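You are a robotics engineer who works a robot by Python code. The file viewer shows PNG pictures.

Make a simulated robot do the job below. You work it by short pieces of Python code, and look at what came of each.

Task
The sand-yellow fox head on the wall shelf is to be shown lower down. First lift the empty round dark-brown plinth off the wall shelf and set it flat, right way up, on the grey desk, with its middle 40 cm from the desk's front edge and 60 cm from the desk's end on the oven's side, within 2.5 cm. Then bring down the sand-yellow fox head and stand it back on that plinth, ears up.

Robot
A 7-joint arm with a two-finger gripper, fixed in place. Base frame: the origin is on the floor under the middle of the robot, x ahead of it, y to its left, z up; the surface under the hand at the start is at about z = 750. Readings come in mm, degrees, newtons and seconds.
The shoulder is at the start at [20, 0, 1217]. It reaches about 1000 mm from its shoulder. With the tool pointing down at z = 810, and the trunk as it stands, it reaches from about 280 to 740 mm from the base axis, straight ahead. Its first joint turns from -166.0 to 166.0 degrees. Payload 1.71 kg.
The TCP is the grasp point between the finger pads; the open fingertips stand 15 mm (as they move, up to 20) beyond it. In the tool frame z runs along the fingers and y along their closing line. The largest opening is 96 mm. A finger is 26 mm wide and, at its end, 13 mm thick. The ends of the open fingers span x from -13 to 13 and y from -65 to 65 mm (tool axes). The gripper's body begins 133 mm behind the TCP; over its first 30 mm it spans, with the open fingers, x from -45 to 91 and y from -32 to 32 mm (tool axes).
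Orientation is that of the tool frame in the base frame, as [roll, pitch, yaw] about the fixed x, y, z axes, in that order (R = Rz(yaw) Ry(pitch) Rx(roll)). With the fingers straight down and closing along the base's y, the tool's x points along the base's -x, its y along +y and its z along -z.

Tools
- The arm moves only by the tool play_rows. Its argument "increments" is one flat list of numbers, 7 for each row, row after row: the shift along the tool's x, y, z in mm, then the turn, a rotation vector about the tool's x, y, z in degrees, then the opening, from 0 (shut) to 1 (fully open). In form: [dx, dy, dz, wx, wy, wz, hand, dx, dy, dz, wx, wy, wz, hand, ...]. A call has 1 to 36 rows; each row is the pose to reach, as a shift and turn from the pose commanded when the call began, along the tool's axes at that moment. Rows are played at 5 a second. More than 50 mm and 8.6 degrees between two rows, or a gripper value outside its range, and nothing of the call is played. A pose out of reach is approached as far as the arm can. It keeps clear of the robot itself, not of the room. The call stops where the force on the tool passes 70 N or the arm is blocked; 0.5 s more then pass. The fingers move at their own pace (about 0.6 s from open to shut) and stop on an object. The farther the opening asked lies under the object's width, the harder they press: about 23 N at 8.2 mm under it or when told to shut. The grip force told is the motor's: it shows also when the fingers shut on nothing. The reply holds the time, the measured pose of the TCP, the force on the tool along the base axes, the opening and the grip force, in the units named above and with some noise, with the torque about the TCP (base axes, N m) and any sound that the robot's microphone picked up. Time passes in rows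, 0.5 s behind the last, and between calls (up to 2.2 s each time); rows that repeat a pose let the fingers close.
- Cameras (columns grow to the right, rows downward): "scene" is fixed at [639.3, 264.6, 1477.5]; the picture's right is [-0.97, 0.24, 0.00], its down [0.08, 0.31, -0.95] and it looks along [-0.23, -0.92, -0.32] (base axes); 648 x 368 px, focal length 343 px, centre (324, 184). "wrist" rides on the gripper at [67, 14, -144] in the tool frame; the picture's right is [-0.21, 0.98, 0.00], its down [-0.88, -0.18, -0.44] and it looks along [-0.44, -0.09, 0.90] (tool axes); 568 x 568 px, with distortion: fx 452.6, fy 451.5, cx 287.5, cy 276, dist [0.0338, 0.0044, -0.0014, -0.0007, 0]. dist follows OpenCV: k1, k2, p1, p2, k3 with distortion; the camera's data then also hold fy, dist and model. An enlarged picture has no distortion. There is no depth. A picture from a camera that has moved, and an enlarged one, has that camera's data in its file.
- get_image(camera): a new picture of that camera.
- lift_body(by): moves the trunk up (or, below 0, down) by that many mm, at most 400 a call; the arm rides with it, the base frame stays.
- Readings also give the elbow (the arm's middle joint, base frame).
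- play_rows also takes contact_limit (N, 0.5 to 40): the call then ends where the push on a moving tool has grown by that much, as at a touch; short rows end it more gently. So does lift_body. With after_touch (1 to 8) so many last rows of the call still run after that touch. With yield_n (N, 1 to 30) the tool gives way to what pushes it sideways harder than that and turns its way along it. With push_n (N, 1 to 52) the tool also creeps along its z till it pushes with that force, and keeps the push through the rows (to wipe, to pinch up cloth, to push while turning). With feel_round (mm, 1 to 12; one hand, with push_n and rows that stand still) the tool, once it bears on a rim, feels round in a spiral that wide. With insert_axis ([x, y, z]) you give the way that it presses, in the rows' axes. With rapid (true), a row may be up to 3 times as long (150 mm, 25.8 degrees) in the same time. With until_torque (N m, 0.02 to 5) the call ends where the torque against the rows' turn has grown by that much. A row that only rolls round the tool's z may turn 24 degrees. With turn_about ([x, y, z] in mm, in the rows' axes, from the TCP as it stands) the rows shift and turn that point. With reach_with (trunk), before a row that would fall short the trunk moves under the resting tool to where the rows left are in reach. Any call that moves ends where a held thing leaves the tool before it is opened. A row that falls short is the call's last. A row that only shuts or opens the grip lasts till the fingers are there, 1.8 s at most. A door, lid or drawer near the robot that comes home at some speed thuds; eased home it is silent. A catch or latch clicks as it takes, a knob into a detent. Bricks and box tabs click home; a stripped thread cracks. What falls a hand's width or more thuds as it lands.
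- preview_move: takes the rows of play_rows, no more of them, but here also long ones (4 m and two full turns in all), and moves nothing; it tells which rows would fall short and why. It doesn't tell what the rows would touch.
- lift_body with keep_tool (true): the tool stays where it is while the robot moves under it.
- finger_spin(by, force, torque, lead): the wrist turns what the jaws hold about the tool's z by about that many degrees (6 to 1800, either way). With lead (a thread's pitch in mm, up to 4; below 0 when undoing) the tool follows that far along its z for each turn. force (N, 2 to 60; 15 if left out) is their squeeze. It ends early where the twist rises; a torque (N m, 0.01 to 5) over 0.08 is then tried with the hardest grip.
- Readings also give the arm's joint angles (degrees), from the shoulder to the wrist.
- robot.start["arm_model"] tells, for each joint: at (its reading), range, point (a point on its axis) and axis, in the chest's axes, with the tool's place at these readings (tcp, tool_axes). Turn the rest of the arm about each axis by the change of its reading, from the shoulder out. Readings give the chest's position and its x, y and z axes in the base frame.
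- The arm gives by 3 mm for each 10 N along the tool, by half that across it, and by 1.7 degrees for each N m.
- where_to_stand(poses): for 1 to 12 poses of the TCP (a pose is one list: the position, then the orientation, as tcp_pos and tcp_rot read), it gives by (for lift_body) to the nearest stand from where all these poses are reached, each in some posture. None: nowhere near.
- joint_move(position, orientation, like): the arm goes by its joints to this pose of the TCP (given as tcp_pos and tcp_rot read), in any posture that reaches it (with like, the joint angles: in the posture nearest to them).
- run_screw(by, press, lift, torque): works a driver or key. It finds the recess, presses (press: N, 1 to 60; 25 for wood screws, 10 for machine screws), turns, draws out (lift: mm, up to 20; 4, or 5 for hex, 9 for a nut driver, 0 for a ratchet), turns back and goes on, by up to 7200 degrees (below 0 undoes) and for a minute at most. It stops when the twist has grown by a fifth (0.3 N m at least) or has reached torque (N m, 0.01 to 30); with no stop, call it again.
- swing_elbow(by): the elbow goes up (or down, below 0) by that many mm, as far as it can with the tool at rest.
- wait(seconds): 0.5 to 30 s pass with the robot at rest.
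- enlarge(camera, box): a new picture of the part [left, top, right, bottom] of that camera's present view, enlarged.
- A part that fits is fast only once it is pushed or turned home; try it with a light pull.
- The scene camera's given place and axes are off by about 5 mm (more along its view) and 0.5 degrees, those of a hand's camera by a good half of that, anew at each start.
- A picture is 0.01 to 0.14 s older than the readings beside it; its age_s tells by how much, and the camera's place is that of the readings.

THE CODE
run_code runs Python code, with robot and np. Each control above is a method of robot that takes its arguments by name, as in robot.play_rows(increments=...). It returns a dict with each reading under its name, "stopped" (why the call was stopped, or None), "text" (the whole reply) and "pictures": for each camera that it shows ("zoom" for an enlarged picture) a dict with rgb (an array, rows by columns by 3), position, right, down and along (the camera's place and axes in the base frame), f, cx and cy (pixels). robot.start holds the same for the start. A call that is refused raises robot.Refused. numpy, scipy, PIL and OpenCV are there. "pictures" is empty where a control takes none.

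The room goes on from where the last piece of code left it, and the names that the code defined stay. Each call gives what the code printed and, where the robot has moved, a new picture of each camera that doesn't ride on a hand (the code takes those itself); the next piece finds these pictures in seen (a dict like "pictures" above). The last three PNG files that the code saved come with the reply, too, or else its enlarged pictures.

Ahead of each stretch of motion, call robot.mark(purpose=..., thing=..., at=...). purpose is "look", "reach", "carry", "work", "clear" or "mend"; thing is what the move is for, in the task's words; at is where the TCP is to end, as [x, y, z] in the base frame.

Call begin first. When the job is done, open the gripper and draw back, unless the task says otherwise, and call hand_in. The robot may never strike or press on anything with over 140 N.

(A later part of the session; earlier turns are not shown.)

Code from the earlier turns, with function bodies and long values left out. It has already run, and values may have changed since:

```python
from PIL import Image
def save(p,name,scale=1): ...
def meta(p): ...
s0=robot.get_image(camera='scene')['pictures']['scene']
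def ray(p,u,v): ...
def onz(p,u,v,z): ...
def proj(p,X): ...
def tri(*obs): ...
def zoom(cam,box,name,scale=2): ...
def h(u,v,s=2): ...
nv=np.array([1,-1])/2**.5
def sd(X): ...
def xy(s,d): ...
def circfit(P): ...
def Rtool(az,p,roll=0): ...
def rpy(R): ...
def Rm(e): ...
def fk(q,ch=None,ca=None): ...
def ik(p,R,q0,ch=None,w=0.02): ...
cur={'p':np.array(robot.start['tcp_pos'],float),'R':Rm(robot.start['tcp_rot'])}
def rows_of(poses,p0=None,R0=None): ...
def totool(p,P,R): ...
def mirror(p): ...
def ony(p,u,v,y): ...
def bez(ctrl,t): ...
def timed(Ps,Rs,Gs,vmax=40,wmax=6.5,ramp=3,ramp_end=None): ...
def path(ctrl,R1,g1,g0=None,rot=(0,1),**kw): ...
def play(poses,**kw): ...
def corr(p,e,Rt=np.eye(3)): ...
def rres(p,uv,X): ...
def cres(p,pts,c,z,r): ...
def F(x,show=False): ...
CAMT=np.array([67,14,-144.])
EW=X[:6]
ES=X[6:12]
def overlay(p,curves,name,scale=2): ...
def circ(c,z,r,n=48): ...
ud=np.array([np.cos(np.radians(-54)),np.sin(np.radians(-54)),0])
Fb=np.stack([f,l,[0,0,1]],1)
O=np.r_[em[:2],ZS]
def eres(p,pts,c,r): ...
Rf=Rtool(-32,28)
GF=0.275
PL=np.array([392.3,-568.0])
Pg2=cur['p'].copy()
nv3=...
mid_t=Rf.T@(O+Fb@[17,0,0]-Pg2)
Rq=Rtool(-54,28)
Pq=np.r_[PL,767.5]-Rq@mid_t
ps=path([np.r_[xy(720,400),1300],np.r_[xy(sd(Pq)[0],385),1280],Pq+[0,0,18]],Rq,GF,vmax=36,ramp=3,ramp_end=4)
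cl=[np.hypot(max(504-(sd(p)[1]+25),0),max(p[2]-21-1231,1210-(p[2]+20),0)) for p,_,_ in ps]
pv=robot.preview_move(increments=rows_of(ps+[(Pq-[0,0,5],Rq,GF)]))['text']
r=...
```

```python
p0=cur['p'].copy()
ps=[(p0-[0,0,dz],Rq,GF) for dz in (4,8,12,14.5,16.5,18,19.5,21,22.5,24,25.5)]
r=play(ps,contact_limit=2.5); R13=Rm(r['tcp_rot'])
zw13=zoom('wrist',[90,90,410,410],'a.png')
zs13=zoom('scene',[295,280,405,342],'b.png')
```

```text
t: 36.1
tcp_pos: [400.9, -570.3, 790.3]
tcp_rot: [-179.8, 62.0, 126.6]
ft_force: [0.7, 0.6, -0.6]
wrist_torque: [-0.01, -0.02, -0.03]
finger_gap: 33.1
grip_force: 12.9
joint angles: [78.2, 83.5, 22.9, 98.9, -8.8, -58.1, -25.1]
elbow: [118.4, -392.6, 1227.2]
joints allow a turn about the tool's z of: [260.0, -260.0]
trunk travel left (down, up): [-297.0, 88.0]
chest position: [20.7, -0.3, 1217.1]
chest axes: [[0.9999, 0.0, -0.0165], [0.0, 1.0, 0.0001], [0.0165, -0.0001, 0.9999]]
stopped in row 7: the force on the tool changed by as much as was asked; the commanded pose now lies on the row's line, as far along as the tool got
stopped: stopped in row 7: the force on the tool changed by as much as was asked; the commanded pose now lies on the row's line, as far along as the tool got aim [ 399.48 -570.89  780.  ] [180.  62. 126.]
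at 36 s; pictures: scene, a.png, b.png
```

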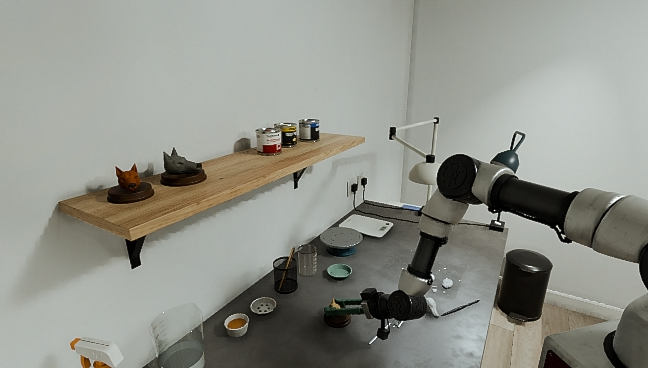

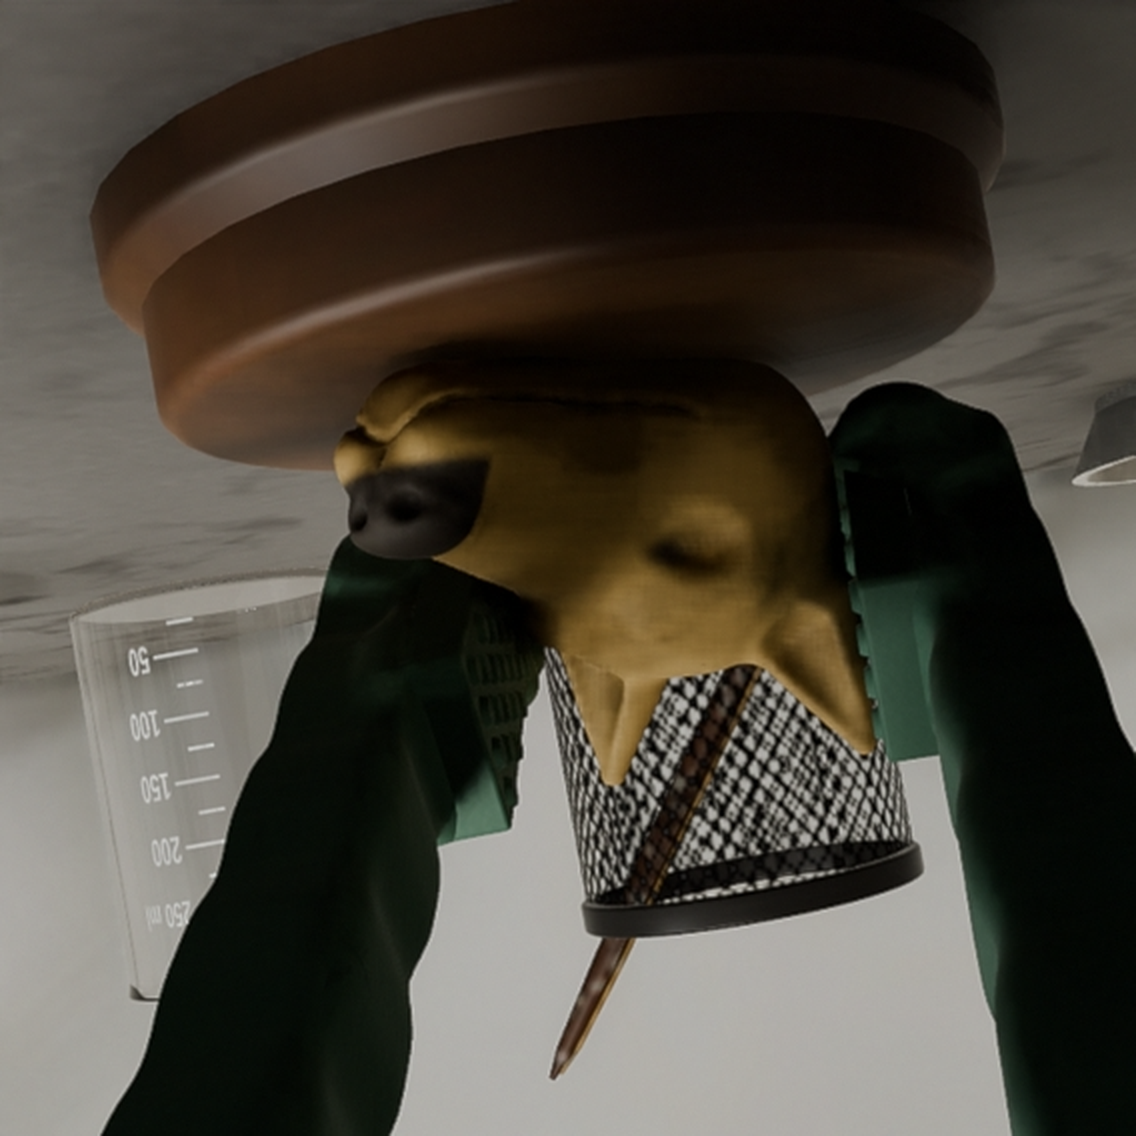

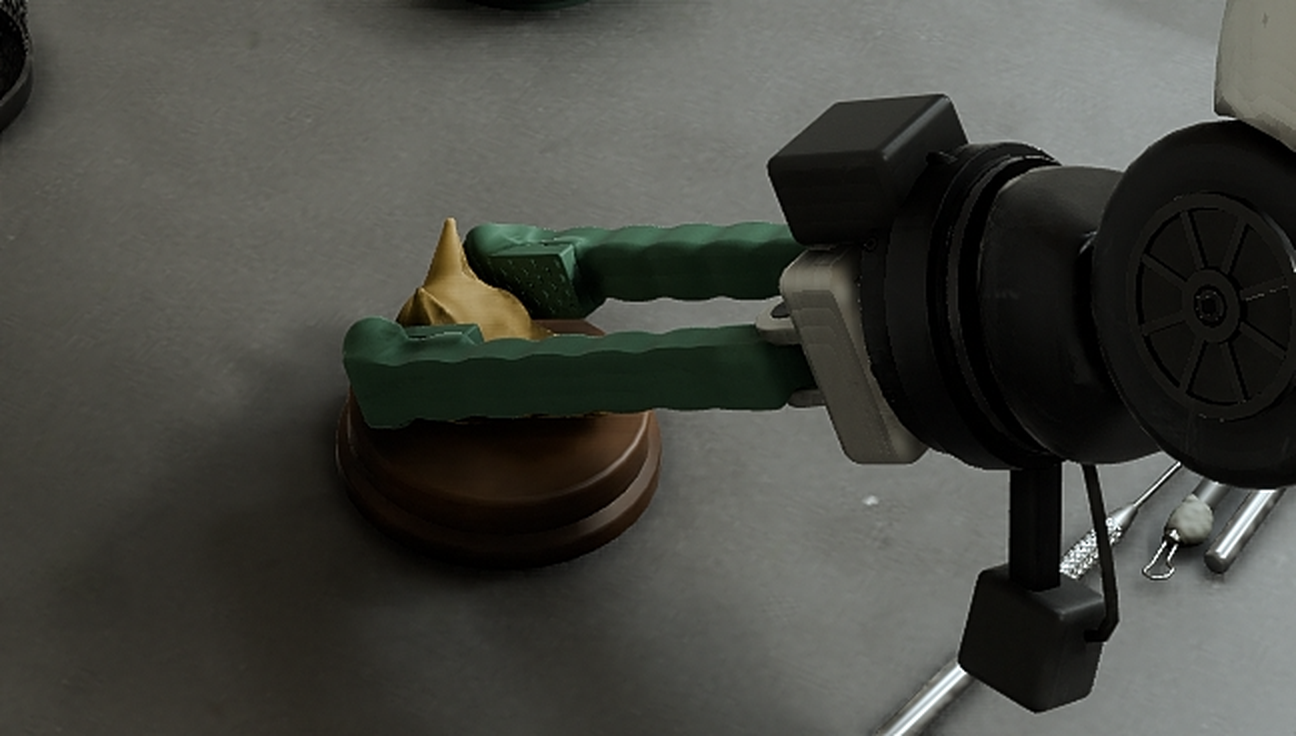

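```python
cur['R']=Rq; p0=cur['p'].copy(); end=p0-95*ud+[0,0,150]
robot.mark(purpose='clear',thing='sand-yellow fox head',at=end.round(1).tolist())
r=play([(p0,Rq,0.42),(p0,Rq,0.8)])
if r['finger_gap']>70:
    r=play(path([p0-25*ud+[0,0,70],end],Rq,1,g0=0.85,vmax=35,ramp=3,ramp_end=2))
R14=Rm(r['tcp_rot'])
w14=robot.get_image(camera='wrist')['pictures']['wrist']; save(w14,'a.png',2)
zs14=zoom('scene',[300,288,380,333],'b.png')
s14=robot.get_image(camera='scene')['pictures']['scene']
Image.fromarray(np.vstack([np.asarray(s0['rgb']),np.asarray(s14['rgb'])]).astype(np.uint8)).resize((1296,1472),Image.LANCZOS).save('c.png')
```

```text
t: 37.1
tcp_pos: [400.6, -570.5, 790.8]
tcp_rot: [-179.7, 61.9, 126.0]
ft_force: [-0.3, -0.2, -0.3]
mean force: [0.05, 0.14, 0.09]
wrist_torque: [0.01, 0.01, -0.01]
finger_gap: 76.8
grip_force: 0.1
joint angles: [78.0, 83.4, 22.9, 99.0, -8.0, -58.3, -25.2]
elbow: [118.2, -392.9, 1228.8]
joints allow a turn about the tool's z of: [260.0, -260.0]
trunk travel left (down, up): [-297.0, 88.0]
chest position: [20.7, -0.3, 1217.1]
chest axes: [[0.9999, 0.0, -0.0165], [0.0, 1.0, 0.0001], [0.0165, -0.0001, 0.9999]]
stopped: None aim [ 400.9 -570.3  790.3] [180.  62. 126.]
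t: 39.8
tcp_pos: [344.3, -493.8, 941.7]
tcp_rot: [179.8, 62.0, 125.6]
ft_force: [-0.2, 0.3, 0.3]
wrist_torque: [-0.04, -0.02, 0.03]
finger_gap: 93.9
grip_force: 0.0
joint angles: [83.6, 61.5, 25.5, 130.2, -4.1, -67.4, -24.9]
elbow: [77.9, -367.8, 1381.2]
joints allow a turn about the tool's z of: [280.0, -280.0]
trunk travel left (down, up): [-297.0, 88.0]
chest position: [19.6, -0.2, 1217.9]
chest axes: [[0.9999, 0.0, -0.0165], [0.0, 1.0, 0.0001], [0.0165, -0.0001, 0.9999]]
stopped: None aim [ 345.06 -493.44  940.3 ] [180.  62. 126.]
at 40 s; pictures: scene, a.png, b.png, c.png
```

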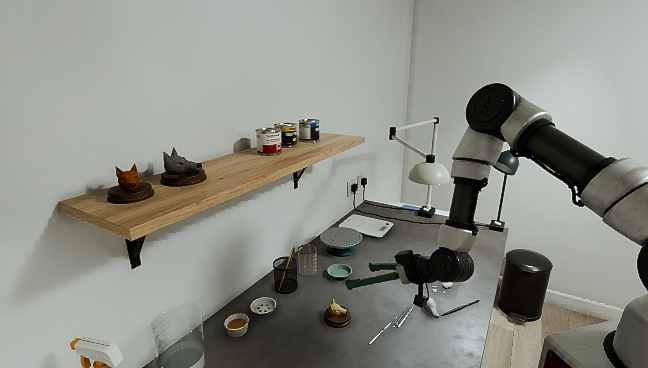

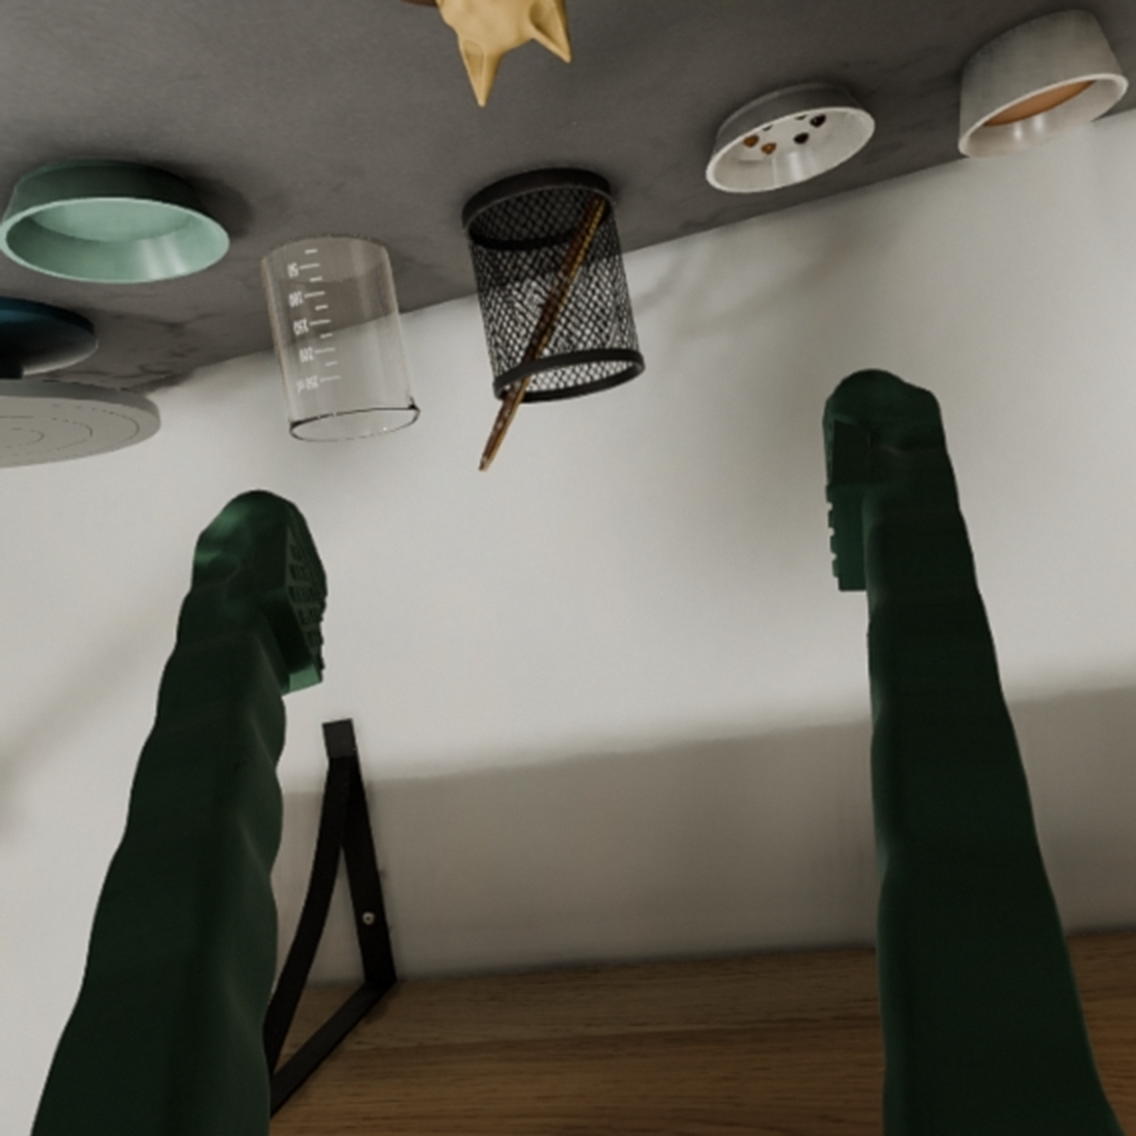

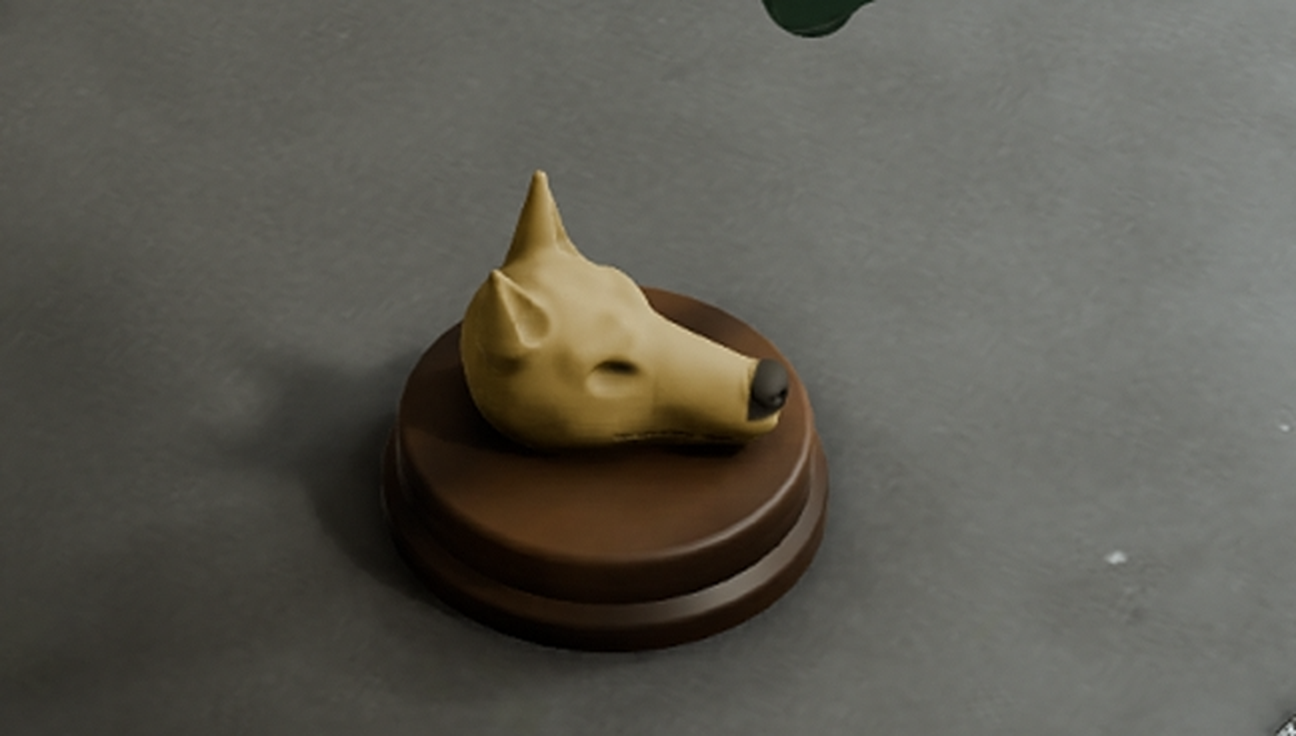

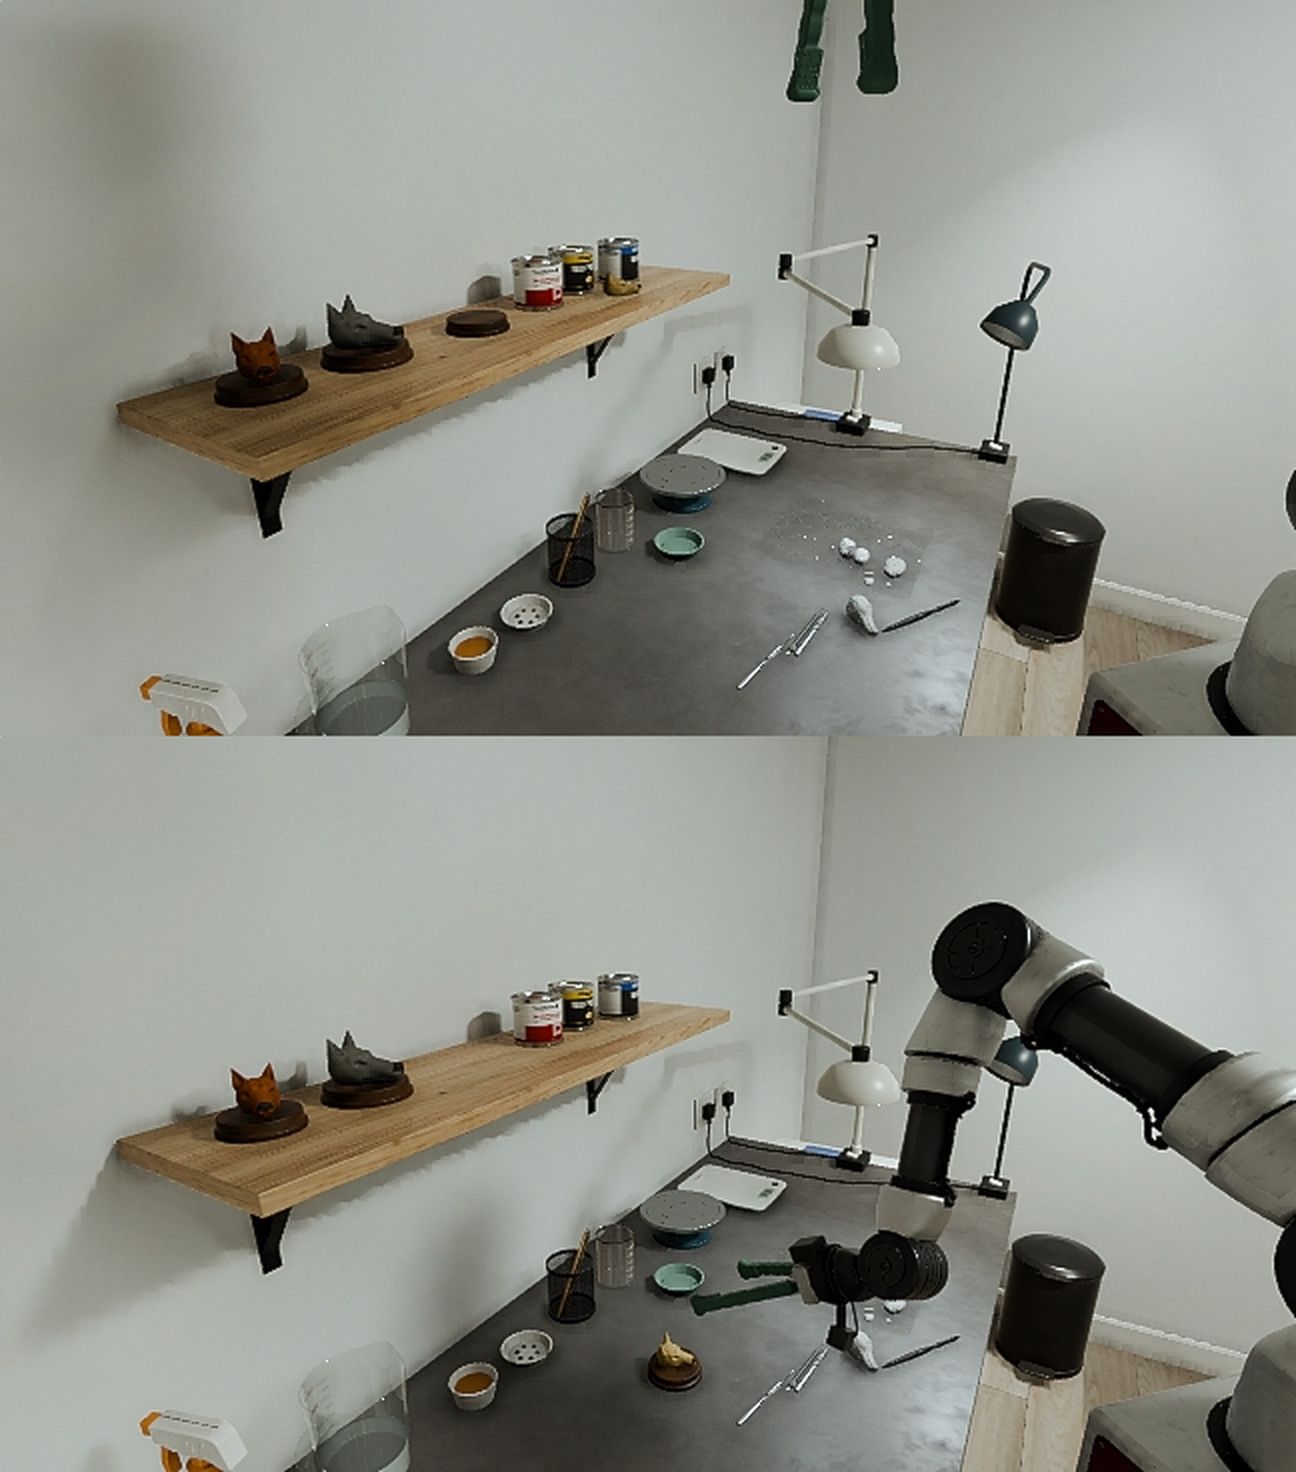

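```python
S14=corr(zs14,ES);W14=corr(w14,EW,R14)
cf=circfit([onz(S14,*h(*q),767) for q in [(398,420),(415,365),(458,324),(660,288),(730,312),(790,362),(812,430),(780,502),(700,549),(610,558),(510,540),(430,488)]]); print('plinth',cf,sd(cf[0]))
print('ears',tri((S14,*h(495,272)),(W14,*h(568,60))),tri((S14,*h(540,172)),(W14,*h(481,105))))
```

```text
plinth (array([ 391.22, -569.06,   38.47]), np.float64(0.6496090083963253)) [602.34 399.01]
ears (array([ 414.48, -563.26,  807.39]), [0.7, 0.7]) (array([ 398.82, -588.94,  807.54]), [0.6, 0.6])
at 40 s; pictures: none, as the robot has not moved
```

Request:
hand_in()

```text
Handed in.
```

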